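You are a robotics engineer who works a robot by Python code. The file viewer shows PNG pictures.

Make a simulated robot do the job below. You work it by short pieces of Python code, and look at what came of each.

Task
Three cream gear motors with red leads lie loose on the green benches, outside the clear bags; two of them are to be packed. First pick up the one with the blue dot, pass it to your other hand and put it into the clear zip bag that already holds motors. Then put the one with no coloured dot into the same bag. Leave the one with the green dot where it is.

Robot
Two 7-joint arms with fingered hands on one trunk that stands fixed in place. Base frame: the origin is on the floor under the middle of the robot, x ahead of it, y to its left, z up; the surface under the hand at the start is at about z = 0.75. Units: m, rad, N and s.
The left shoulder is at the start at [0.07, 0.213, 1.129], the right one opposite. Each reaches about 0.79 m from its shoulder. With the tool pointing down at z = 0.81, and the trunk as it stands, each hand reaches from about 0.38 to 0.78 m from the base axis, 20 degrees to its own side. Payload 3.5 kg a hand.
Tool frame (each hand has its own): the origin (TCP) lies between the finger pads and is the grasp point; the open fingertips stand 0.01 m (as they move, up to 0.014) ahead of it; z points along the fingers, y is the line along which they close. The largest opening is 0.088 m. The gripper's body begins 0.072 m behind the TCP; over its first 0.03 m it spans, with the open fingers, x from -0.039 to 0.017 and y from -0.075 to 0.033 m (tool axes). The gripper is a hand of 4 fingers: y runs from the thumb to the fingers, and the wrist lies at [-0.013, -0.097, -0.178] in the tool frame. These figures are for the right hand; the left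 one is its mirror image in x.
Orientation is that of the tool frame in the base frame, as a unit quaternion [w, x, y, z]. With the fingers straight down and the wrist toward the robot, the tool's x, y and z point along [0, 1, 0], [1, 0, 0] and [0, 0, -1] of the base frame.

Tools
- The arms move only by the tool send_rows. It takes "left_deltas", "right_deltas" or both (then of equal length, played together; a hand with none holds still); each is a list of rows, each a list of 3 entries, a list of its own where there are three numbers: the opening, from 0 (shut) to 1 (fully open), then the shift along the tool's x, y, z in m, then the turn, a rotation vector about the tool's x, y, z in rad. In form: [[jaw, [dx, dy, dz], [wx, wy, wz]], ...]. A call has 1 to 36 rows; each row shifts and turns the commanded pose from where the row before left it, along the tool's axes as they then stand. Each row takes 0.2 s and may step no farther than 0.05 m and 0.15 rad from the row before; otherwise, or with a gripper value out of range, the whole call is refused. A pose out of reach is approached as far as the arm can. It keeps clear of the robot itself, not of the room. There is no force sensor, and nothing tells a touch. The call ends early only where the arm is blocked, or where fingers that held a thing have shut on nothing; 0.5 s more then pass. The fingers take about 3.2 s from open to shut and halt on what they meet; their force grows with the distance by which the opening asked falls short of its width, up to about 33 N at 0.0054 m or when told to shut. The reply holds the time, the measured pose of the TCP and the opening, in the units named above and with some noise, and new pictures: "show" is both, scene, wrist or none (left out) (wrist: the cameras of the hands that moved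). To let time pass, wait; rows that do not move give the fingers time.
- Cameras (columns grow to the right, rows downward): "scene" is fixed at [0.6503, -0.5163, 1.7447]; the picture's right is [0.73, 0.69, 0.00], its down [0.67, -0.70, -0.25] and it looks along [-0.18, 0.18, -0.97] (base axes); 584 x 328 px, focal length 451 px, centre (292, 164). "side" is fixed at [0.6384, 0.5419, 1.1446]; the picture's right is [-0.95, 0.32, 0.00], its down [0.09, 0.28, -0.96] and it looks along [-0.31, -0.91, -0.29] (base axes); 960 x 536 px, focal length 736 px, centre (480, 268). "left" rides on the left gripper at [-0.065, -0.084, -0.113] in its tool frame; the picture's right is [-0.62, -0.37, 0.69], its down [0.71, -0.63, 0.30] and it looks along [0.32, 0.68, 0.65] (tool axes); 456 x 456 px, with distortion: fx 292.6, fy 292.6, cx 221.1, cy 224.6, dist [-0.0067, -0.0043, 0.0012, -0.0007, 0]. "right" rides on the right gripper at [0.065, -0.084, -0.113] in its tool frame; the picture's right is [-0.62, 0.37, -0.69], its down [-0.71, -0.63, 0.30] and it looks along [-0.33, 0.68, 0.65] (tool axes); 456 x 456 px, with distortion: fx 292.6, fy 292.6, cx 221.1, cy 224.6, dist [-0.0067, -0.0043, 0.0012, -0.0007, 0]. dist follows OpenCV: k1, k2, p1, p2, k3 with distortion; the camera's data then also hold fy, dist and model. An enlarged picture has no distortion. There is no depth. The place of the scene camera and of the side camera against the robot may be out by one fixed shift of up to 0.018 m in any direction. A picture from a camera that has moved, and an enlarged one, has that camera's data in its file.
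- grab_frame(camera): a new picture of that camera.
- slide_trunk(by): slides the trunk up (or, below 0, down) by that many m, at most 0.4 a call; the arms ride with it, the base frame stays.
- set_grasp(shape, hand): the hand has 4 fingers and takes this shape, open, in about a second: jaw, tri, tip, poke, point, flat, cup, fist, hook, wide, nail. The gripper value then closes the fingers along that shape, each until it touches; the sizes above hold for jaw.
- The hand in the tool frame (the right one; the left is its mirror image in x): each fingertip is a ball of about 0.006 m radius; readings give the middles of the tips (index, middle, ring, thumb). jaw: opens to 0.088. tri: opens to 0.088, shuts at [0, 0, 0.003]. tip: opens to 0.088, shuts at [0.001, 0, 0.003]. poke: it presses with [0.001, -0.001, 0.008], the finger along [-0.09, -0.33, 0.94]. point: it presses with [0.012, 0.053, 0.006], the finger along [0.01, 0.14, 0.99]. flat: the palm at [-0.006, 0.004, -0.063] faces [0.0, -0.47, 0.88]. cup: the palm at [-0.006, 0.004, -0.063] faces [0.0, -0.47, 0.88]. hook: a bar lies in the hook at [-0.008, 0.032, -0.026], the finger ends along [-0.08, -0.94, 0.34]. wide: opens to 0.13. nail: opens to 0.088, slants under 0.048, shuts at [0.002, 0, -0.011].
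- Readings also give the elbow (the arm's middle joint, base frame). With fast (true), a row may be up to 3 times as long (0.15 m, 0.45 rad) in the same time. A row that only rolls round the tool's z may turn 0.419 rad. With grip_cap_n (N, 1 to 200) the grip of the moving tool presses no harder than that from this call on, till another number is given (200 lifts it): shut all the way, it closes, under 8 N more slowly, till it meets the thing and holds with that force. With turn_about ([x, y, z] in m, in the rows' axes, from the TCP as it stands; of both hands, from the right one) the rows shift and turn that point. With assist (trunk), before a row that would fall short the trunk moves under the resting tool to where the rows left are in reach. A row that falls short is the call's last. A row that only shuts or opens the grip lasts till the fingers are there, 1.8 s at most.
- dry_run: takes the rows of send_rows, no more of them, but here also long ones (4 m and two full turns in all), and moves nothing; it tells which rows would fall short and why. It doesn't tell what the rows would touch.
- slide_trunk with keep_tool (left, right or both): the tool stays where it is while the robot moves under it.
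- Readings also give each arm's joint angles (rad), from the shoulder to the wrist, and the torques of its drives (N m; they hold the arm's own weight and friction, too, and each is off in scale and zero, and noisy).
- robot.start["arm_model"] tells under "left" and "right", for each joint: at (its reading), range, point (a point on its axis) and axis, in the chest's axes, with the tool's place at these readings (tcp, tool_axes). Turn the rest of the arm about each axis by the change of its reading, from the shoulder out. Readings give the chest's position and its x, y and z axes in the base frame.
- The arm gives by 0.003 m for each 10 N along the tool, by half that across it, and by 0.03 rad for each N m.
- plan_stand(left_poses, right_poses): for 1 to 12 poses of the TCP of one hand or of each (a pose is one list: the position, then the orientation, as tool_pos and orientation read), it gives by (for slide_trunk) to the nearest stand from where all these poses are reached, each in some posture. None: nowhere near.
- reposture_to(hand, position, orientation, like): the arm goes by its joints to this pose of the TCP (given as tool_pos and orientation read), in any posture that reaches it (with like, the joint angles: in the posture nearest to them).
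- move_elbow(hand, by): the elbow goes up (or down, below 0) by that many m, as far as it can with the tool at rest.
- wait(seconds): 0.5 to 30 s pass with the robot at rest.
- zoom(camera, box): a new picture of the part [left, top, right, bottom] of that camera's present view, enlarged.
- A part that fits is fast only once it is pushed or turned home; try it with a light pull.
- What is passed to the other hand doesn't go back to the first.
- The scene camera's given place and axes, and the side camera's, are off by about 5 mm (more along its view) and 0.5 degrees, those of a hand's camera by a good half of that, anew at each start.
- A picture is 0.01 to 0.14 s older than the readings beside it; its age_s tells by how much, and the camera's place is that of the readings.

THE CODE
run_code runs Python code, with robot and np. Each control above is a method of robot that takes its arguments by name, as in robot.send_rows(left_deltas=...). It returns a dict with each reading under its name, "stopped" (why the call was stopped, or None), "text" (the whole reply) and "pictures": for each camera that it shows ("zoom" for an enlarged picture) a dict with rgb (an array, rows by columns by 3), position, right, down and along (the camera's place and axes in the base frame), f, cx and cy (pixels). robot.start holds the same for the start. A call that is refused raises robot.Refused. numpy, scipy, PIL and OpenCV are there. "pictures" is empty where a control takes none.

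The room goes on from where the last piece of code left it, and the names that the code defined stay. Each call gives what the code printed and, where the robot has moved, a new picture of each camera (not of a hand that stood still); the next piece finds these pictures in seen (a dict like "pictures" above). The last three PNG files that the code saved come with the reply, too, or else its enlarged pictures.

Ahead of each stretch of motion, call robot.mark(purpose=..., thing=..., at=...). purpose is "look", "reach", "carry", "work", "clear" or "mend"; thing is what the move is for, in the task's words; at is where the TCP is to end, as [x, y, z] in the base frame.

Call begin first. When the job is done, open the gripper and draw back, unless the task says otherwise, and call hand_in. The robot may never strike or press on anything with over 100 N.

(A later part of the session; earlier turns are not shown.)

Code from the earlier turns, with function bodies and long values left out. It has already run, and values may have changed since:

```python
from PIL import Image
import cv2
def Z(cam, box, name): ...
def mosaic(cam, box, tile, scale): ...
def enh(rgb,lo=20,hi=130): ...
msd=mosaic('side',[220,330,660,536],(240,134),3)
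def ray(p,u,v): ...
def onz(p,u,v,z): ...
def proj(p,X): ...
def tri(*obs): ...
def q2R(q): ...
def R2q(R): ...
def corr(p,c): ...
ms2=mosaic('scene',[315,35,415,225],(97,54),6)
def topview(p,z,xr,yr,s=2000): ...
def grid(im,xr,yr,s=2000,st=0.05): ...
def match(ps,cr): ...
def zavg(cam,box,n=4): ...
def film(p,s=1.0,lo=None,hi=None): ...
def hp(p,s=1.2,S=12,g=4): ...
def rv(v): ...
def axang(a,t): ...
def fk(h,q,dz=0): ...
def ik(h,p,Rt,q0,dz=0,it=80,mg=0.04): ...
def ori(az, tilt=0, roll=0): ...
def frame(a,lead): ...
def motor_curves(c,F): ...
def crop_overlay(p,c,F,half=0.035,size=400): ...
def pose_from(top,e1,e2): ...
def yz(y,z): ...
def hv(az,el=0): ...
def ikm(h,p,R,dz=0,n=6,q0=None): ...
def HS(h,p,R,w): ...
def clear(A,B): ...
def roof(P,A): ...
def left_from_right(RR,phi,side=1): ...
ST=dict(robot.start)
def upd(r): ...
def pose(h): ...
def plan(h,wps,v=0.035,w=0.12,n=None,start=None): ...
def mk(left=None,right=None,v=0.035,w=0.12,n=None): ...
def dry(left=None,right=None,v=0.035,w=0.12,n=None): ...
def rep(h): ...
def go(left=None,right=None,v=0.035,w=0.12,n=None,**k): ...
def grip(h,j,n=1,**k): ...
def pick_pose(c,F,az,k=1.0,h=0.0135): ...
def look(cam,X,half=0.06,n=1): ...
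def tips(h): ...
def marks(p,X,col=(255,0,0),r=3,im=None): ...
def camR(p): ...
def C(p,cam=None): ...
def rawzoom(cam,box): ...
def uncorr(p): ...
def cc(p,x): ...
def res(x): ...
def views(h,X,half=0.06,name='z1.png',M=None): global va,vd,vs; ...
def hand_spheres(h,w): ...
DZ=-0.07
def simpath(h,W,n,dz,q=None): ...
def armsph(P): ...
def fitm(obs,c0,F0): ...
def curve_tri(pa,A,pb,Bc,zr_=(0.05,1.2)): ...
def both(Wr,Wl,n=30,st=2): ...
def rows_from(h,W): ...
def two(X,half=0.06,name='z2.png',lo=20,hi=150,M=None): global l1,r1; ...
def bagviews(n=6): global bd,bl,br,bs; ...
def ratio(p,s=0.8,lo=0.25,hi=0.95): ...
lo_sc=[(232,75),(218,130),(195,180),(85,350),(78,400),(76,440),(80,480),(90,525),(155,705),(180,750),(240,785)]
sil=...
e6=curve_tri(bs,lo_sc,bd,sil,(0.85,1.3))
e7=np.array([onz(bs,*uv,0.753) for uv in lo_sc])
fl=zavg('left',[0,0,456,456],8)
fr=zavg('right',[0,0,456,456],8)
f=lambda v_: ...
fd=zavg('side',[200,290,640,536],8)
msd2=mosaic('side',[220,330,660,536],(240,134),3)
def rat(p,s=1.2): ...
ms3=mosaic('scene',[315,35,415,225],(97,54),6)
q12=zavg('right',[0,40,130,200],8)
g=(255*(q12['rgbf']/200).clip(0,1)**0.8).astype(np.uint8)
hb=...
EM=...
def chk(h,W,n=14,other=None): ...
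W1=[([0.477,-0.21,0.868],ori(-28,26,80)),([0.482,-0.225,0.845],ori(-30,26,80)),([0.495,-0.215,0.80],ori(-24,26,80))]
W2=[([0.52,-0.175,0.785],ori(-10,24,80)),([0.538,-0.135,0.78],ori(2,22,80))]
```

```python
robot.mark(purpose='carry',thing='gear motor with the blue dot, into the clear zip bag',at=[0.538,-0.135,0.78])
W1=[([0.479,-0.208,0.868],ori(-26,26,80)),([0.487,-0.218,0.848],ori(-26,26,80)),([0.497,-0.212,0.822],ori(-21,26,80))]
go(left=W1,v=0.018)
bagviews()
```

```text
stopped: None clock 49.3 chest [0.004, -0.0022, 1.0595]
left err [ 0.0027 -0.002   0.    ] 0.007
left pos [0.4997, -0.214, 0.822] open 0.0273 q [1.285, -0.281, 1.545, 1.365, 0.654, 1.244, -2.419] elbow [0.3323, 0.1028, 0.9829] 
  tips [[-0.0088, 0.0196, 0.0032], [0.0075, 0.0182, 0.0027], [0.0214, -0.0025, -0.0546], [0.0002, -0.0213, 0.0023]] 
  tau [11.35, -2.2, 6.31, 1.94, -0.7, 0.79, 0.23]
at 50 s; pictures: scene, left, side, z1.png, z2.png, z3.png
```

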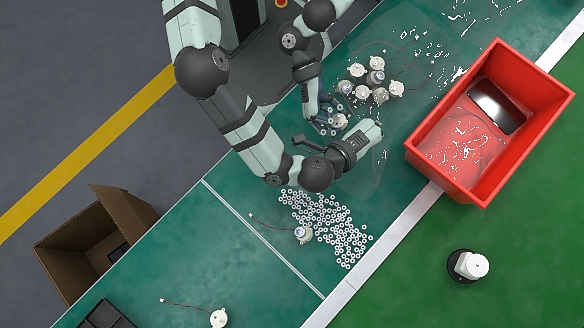

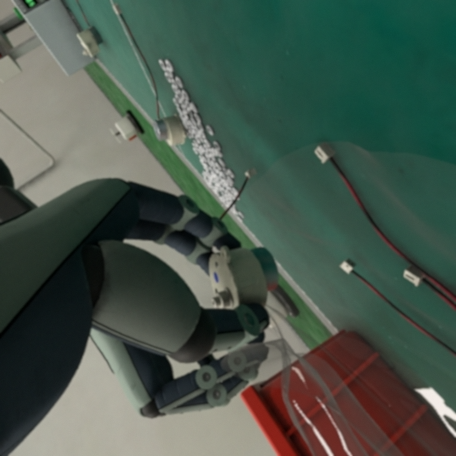

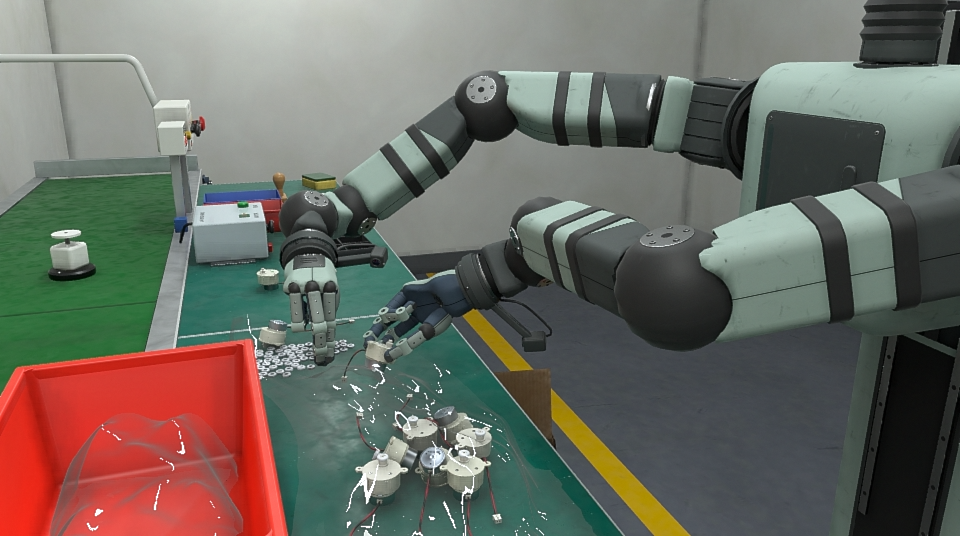

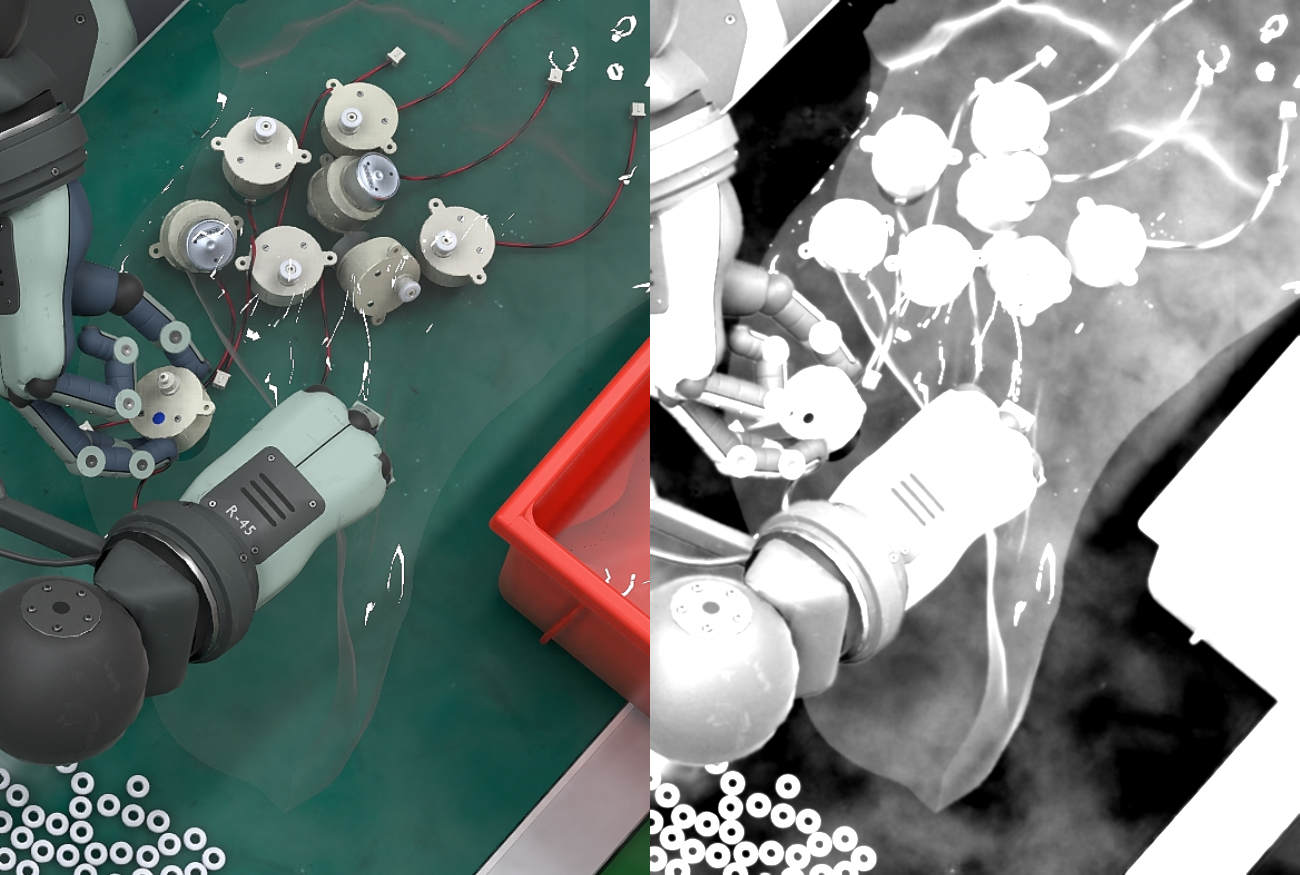

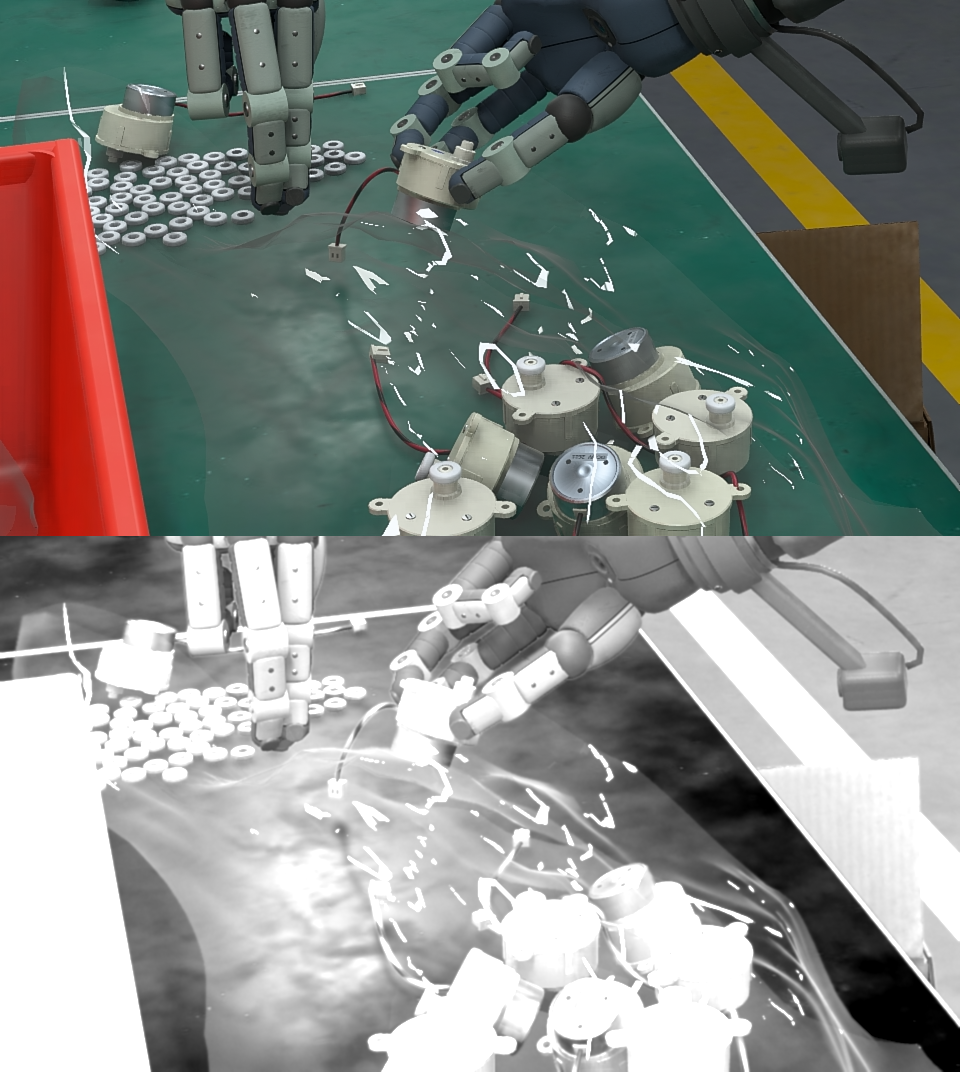

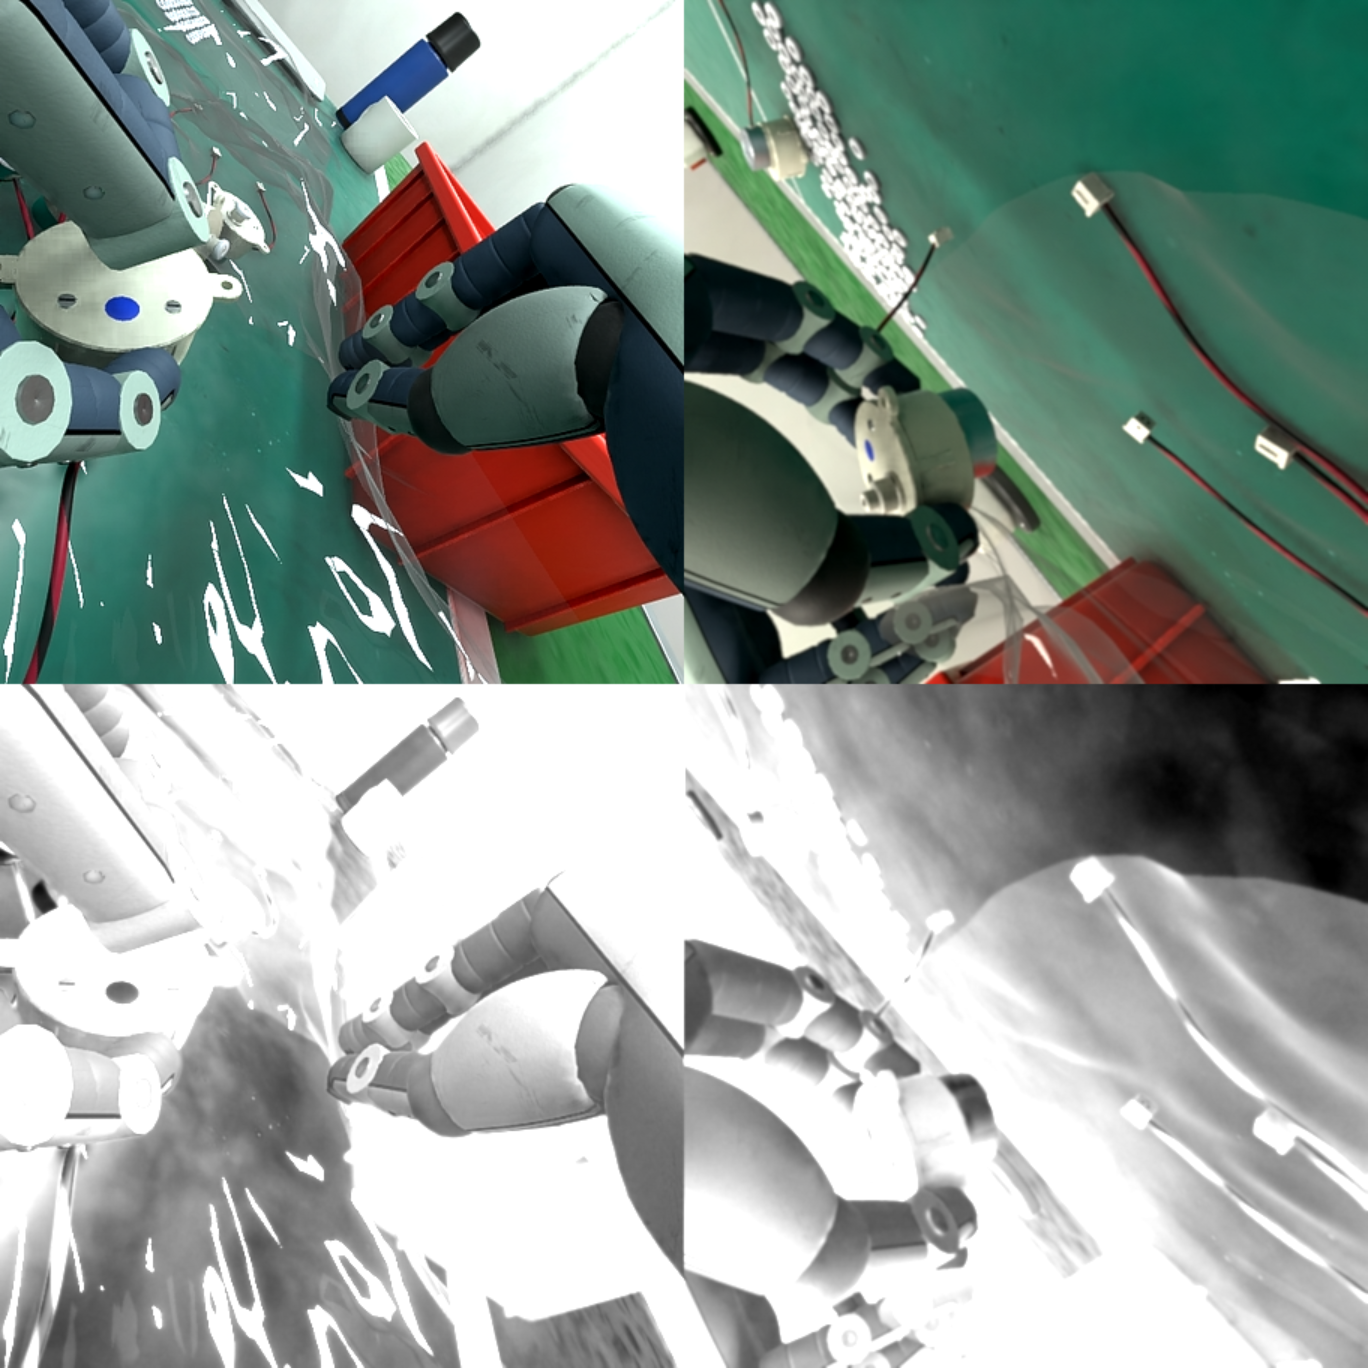

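```python
q13=zavg('left',[170,270,356,456],8); q14=zavg('left',[256,256,456,456],8); q15=zavg('right',[80,60,300,330],8)
a=np.hstack([q13['rgbf'],q14['rgbf'],q15['rgbf']])
g=(255*(a/170).clip(0,1)**0.7).astype(np.uint8)
Image.fromarray(cv2.resize(g,None,fx=1.35,fy=1.35)).save('z1.png')
q11=zavg('side',[300,300,460,390],12)
g=(255*(q11['rgbf']/190).clip(0,1)**0.8).astype(np.uint8)
Image.fromarray(np.vstack([g,ratio(q11,1.0,0.4,1.0)])).save('z2.png')
```

```text
at 50 s; pictures: z1.png, z2.png
```

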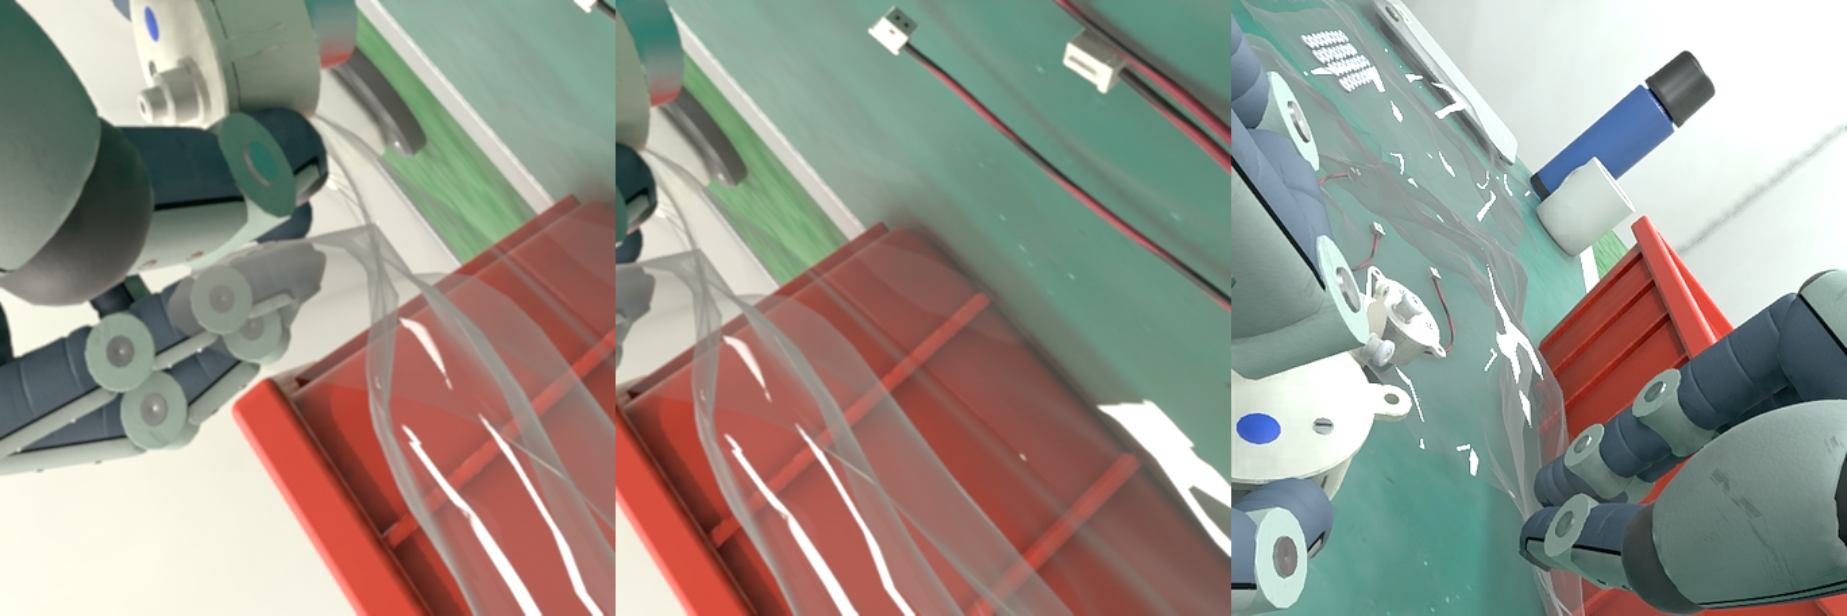

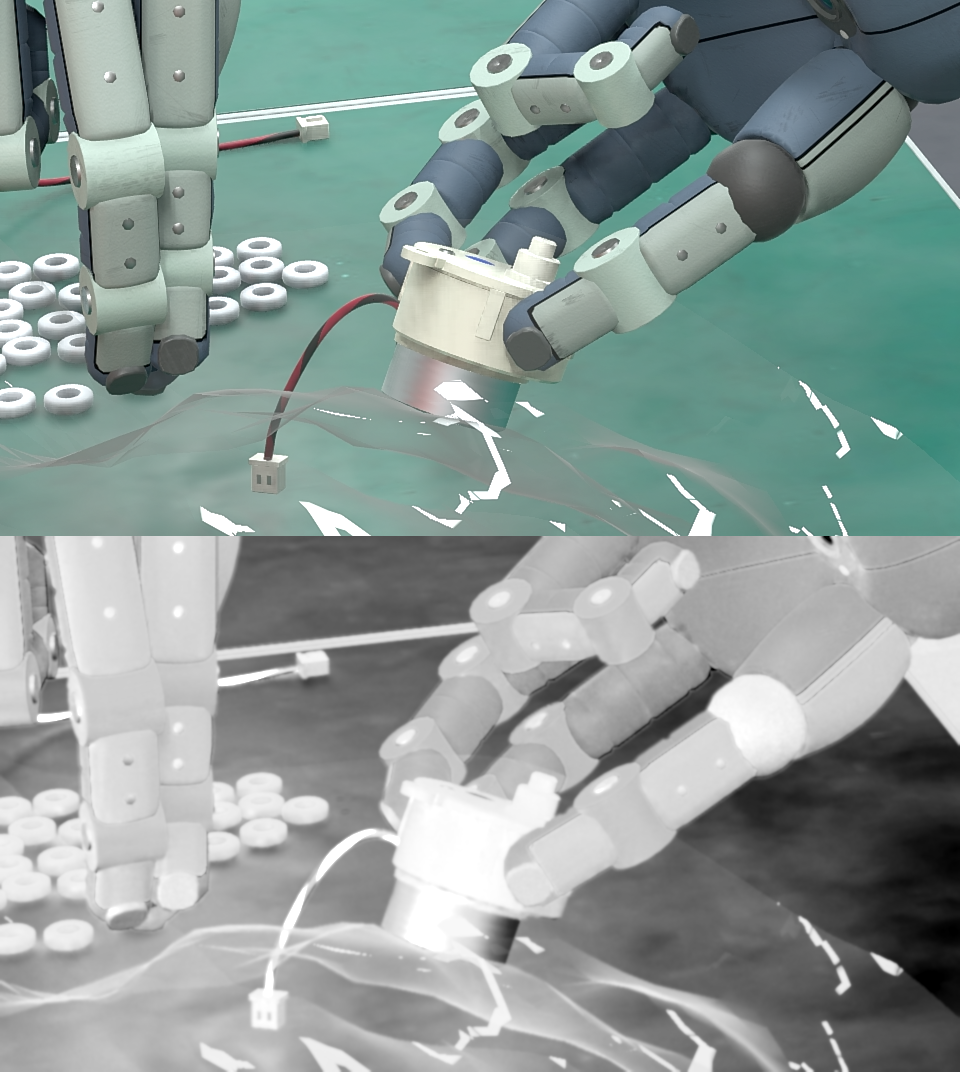

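```python
PU=np.array([0.560,-0.178,0.851]); RU=ori(84,45)
Wl=[([0.505,-0.205,0.80],ori(-18,26,80)),([0.514,-0.188,0.787],ori(-12,25,80))]
Wr=[(PU,RU)]
both(Wr,Wl,8,1)
chk('left',Wl+[([0.538,-0.135,0.78],ori(2,24,80))],8,(PU,RU))
if dry(left=Wl,right=Wr,v=0.012,w=0.06)['text'].startswith('every'):
    go(left=Wl,right=Wr,v=0.012,w=0.06); bagviews()
```

```text
[ 1.68  0.66  0.55  1.01 -0.91 -0.97 -1.19] [ 1.29 -0.29  1.52  1.33  0.63  1.23 -2.42] e 0.0 0.0 cl 0.027 z 0.825 0.803 EM 0.096 0.072
[ 1.65  0.67  0.6   0.99 -0.92 -0.99 -1.18] [ 1.28 -0.3   1.5   1.32  0.62  1.23 -2.41] e 0.0 0.0 cl 0.03 z 0.826 0.796 EM 0.096 0.066
[ 1.61  0.69  0.66  0.97 -0.94 -1.01 -1.17] [ 1.27 -0.3   1.48  1.3   0.6   1.24 -2.4 ] e 0.0 0.0 cl 0.034 z 0.829 0.789 EM 0.097 0.059
[ 1.56  0.7   0.73  0.95 -0.96 -1.04 -1.16] [ 1.27 -0.3   1.47  1.28  0.59  1.25 -2.39] e 0.0 0.0 cl 0.037 z 0.831 0.783 EM 0.097 0.054
[ 1.51  0.71  0.81  0.93 -0.97 -1.06 -1.15] [ 1.25 -0.3   1.48  1.26  0.59  1.26 -2.39] e 0.0 0.0 cl 0.039 z 0.833 0.778 EM 0.098 0.049
[ 1.46  0.72  0.89  0.91 -0.98 -1.09 -1.14] [ 1.24 -0.31  1.48  1.24  0.59  1.28 -2.39] e 0.0 0.0 cl 0.037 z 0.836 0.774 EM 0.098 0.045
[ 1.42  0.72  0.95  0.9  -0.99 -1.12 -1.14] [ 1.23 -0.31  1.49  1.23  0.6   1.29 -2.38] e 0.0 0.0 cl 0.035 z 0.838 0.772 EM 0.099 0.042
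[ 1.4   0.72  0.98  0.89 -0.99 -1.13 -1.14] [ 1.23 -0.31  1.5   1.23  0.6   1.29 -2.38] e 0.0 0.0 cl 0.034 z 0.838 0.772 EM 0.099 0.041
[ 1.4   0.72  0.98  0.89 -0.99 -1.13 -1.14] [ 1.23 -0.31  1.5   1.23  0.6   1.29 -2.38] e 0.0 0.0 cl 0.034 z 0.838 0.772 EM 0.099 0.041
[ 0.501 -0.212  0.814] [ 1.28 -0.3   1.51  1.32  0.62  1.23 -2.41] e 0.0 other 0.026 zmin 0.797 arm z 0.88 EM 0.067
[ 0.505 -0.206  0.801] [ 1.27 -0.3   1.47  1.29  0.59  1.24 -2.4 ] e 0.0 other 0.031 zmin 0.784 arm z 0.867 EM 0.056
[ 0.51  -0.195  0.791] [ 1.24 -0.31  1.48  1.25  0.59  1.27 -2.39] e 0.0 other 0.036 zmin 0.773 arm z 0.858 EM 0.046
[ 0.517 -0.183  0.786] [ 1.22 -0.31  1.51  1.22  0.6   1.31 -2.38] e 0.0 other 0.033 zmin 0.768 arm z 0.855 EM 0.038
[ 0.523 -0.169  0.783] [ 1.19 -0.3   1.54  1.19  0.61  1.35 -2.37] e 0.0 other 0.028 zmin 0.765 arm z 0.853 EM 0.028
[ 0.53  -0.154  0.781] [ 1.17 -0.29  1.57  1.17  0.62  1.39 -2.37] e 0.0 other 0.023 zmin 0.763 arm z 0.852 EM 0.018
[ 0.535 -0.141  0.78 ] [ 1.16 -0.28  1.6   1.16  0.63  1.43 -2.36] e 0.0 other 0.018 zmin 0.763 arm z 0.852 EM 0.012
[ 0.538 -0.135  0.78 ] [ 1.16 -0.27  1.61  1.15  0.63  1.44 -2.36] e 0.0 other 0.016 zmin 0.763 arm z 0.852 EM 0.009
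7 rows: every row is in reach
left fingertips at the last pose, as now bent (base frame): [[0.52, -0.204, 0.775], [0.527, -0.202, 0.789], [0.48, -0.208, 0.831], [0.506, -0.168, 0.789]]
right fingertips at the last pose, as now bent (base frame): [[0.557, -0.176, 0.85], [0.567, -0.177, 0.848], [0.577, -0.223, 0.887], [0.562, -0.183, 0.841]]
stopped: None clock 52.4 chest [0.0039, -0.0022, 1.0595]
left err [-0.002   0.0014  0.0006] 0.008
left pos [0.512, -0.1866, 0.7876] open 0.027 q [1.222, -0.293, 1.504, 1.262, 0.621, 1.318, -2.358] elbow [0.3277, 0.0983, 0.9638] 
  tips [[-0.0068, 0.0188, 0.0023], [0.0075, 0.0182, 0.0027], [0.0214, -0.0025, -0.0546], [0.0002, -0.0213, 0.0023]] 
  tau [12.51, -2.99, 6.13, 2.65, -0.6, 0.59, 0.27]
right err [ 0.0015 -0.0016 -0.0004] 0.005
right pos [0.5615, -0.1796, 0.8506] open 0.0 q [1.424, 0.731, 0.948, 0.916, -1.005, -1.108, -1.131] elbow [0.3018, -0.3938, 1.0096] 
  tips [[0.0036, 0.002, 0.0038], [-0.0057, 0.0009, 0.0042], [-0.0209, -0.0044, -0.0551], [-0.0011, -0.0084, 0.0043]] 
  tau [14.63, 0.6, 4.77, -1.44, -0.9, 0.29, 0.02]
at 53 s; pictures: scene, right, left, side, z1.png, z2.png, z3.png
```

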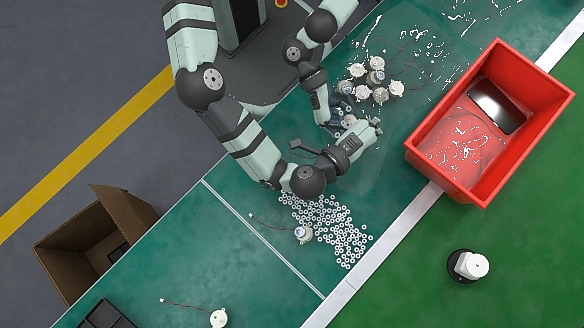

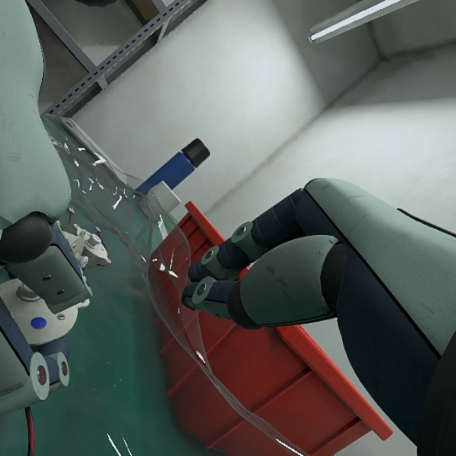

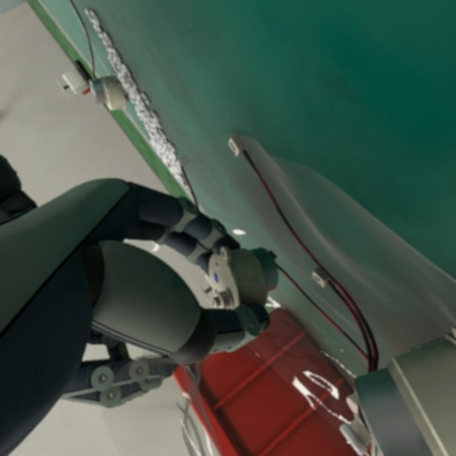

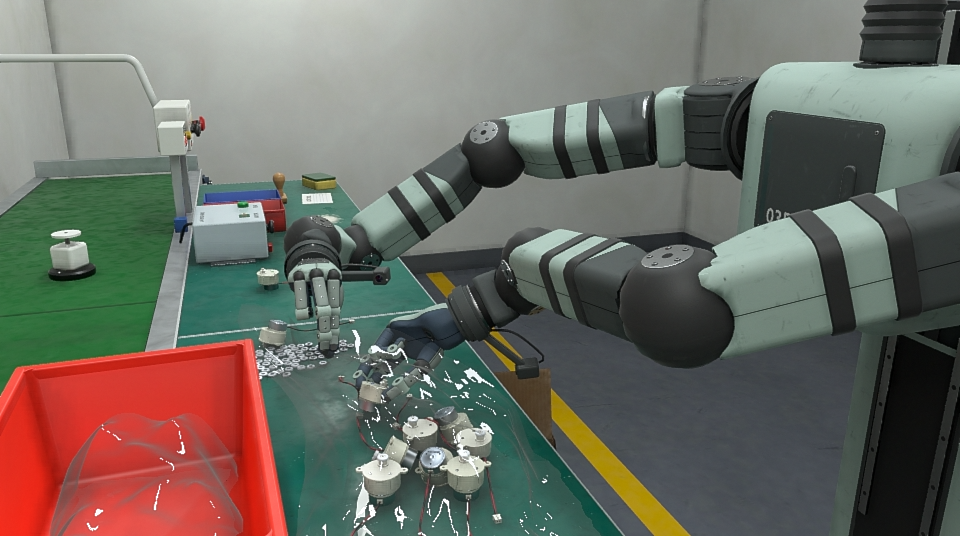

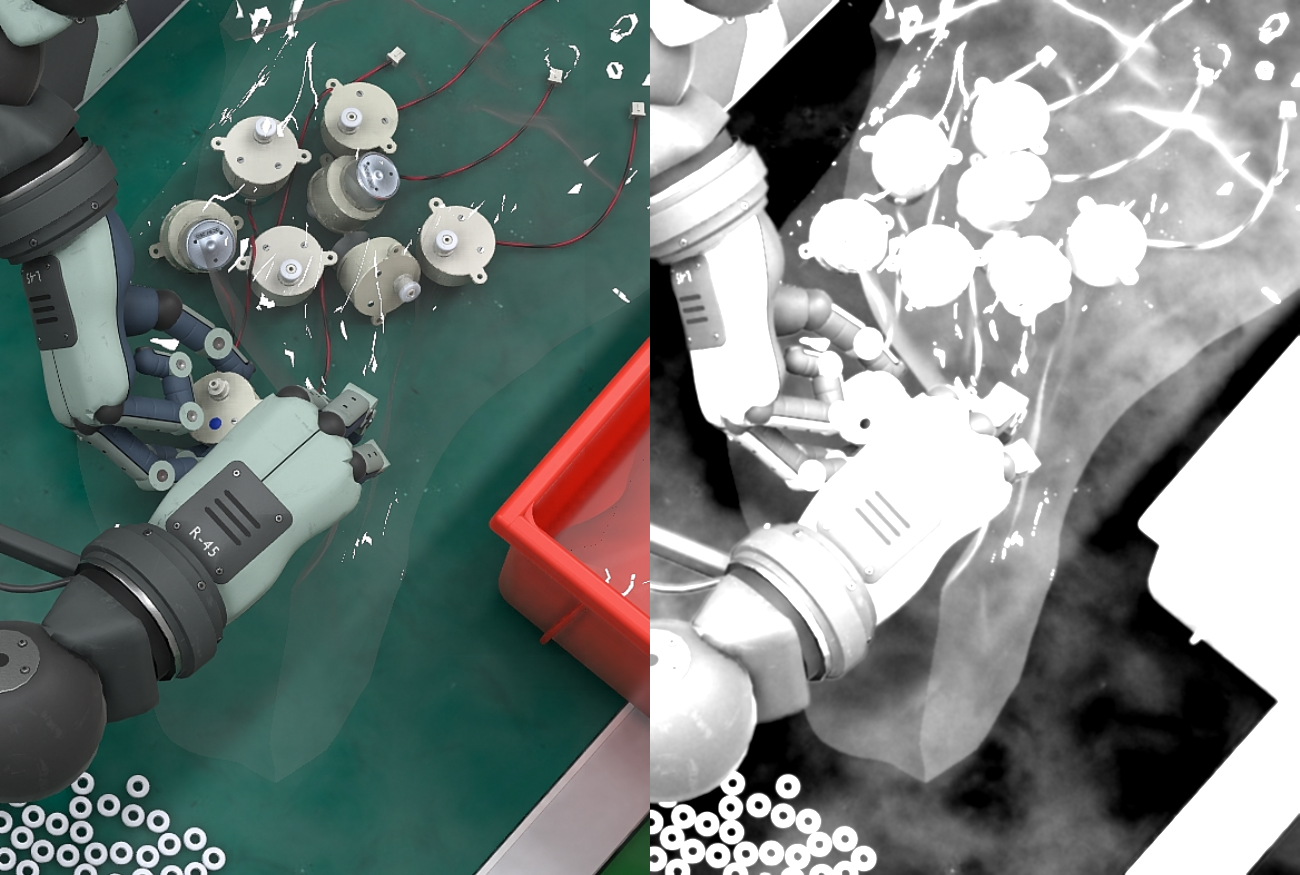

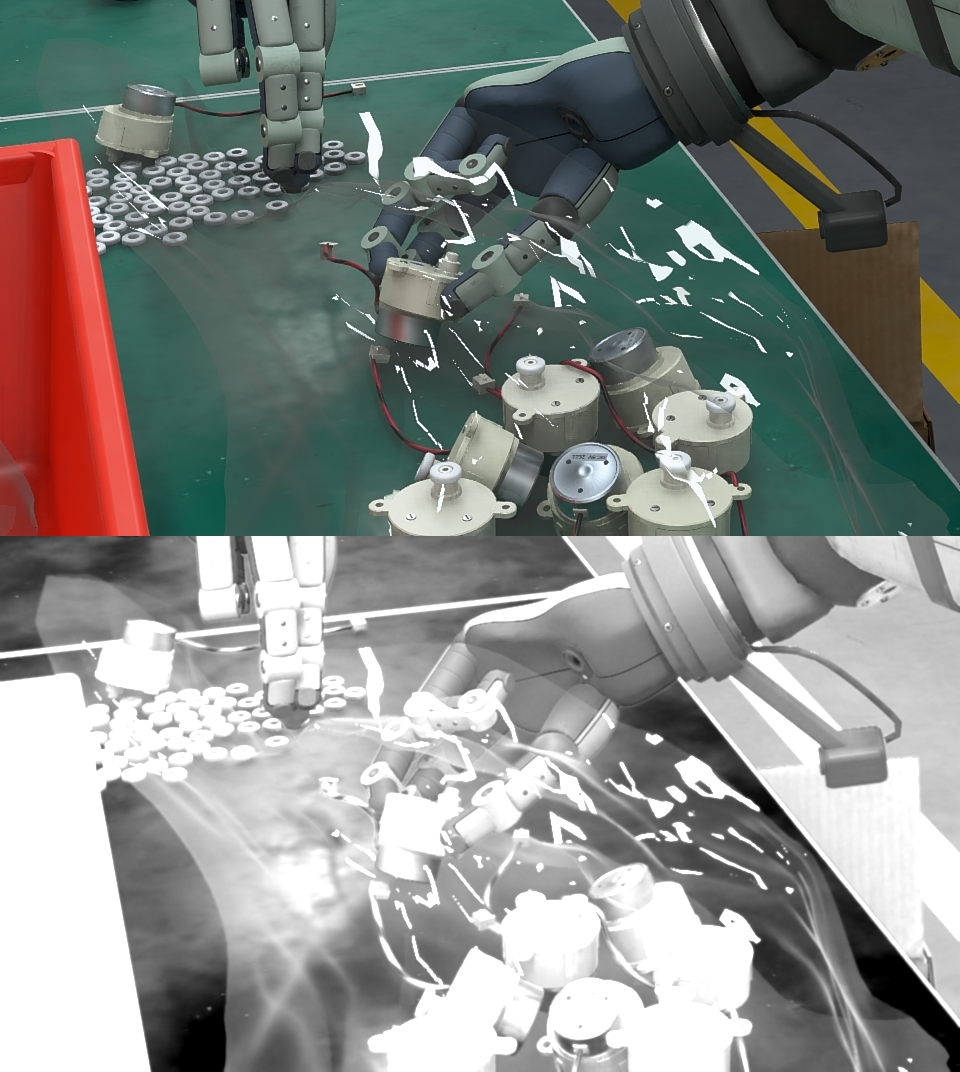

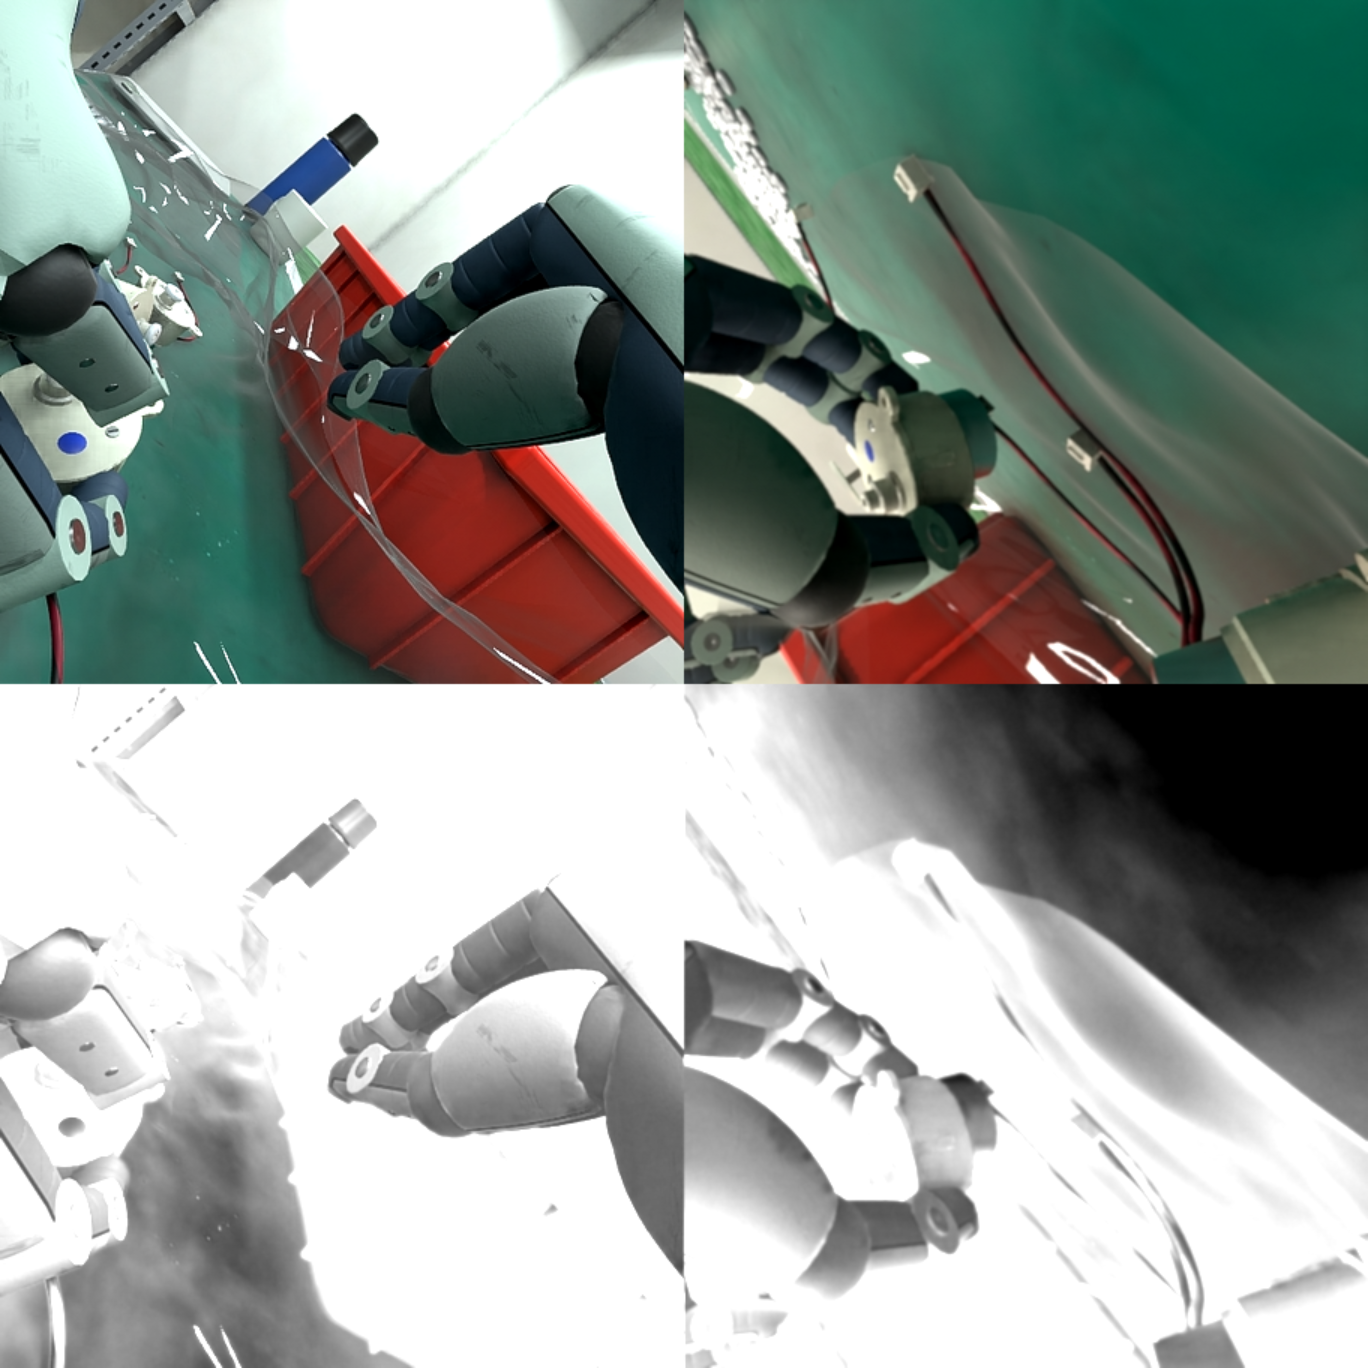

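```python
T=np.array([0.547,-0.129,0.779])
robot.mark(purpose='carry',thing='gear motor with the blue dot, into the clear zip bag',at=[float(x) for x in T])
Wl=[([0.535,-0.155,0.787],ori(-3,25,80)),([0.545,-0.134,0.784],ori(3,25,80)),(T,ori(4,25,80))]
chk('left',Wl,6)
if dry(left=Wl,v=0.011,w=0.06)['text'].startswith('every'):
    go(left=Wl,v=0.011,w=0.06); bagviews()
```

```text
[ 0.516 -0.181  0.788] [ 1.22 -0.3   1.51  1.23  0.62  1.31 -2.36] e 0.0 other 0.032 zmin 0.77 arm z 0.857 EM 0.038
[ 0.525 -0.171  0.787] [ 1.21 -0.3   1.53  1.2   0.62  1.34 -2.36] e 0.0 other 0.025 zmin 0.77 arm z 0.856 EM 0.031
[ 0.534 -0.156  0.787] [ 1.2  -0.29  1.56  1.17  0.63  1.37 -2.36] e 0.0 other 0.017 zmin 0.77 arm z 0.856 EM 0.024
[ 0.542 -0.142  0.786] [ 1.18 -0.29  1.59  1.14  0.63  1.41 -2.35] e 0.0 other 0.011 zmin 0.768 arm z 0.855 EM 0.018
[ 0.546 -0.132  0.783] [ 1.17 -0.28  1.6   1.12  0.63  1.44 -2.35] e 0.0 other 0.009 zmin 0.766 arm z 0.852 EM 0.014
[ 0.547 -0.129  0.779] [ 1.17 -0.28  1.59  1.11  0.62  1.43 -2.34] e 0.0 other 0.01 zmin 0.762 arm z 0.848 EM 0.01
9 rows: every row is in reach
left fingertips at the last pose, as now bent (base frame): [[0.559, -0.144, 0.768], [0.565, -0.14, 0.781], [0.522, -0.159, 0.822], [0.536, -0.114, 0.781]]
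stopped: None clock 55.2 chest [0.004, -0.0022, 1.0595]
left err [ 0.0019 -0.0013  0.0006] 0.007
left pos [0.5489, -0.1303, 0.7796] open 0.0268 q [1.169, -0.278, 1.602, 1.126, 0.651, 1.443, -2.323] elbow [0.3232, 0.1026, 0.9508] 
  tips [[-0.0068, 0.0188, 0.0023], [0.0075, 0.0182, 0.0027], [0.0214, -0.0025, -0.0546], [0.0002, -0.0213, 0.0023]] 
  tau [13.26, -4.29, 5.55, 2.01, -0.59, 0.6, 0.22]
at 56 s; pictures: scene, left, side, z1.png, z2.png, z3.png
```

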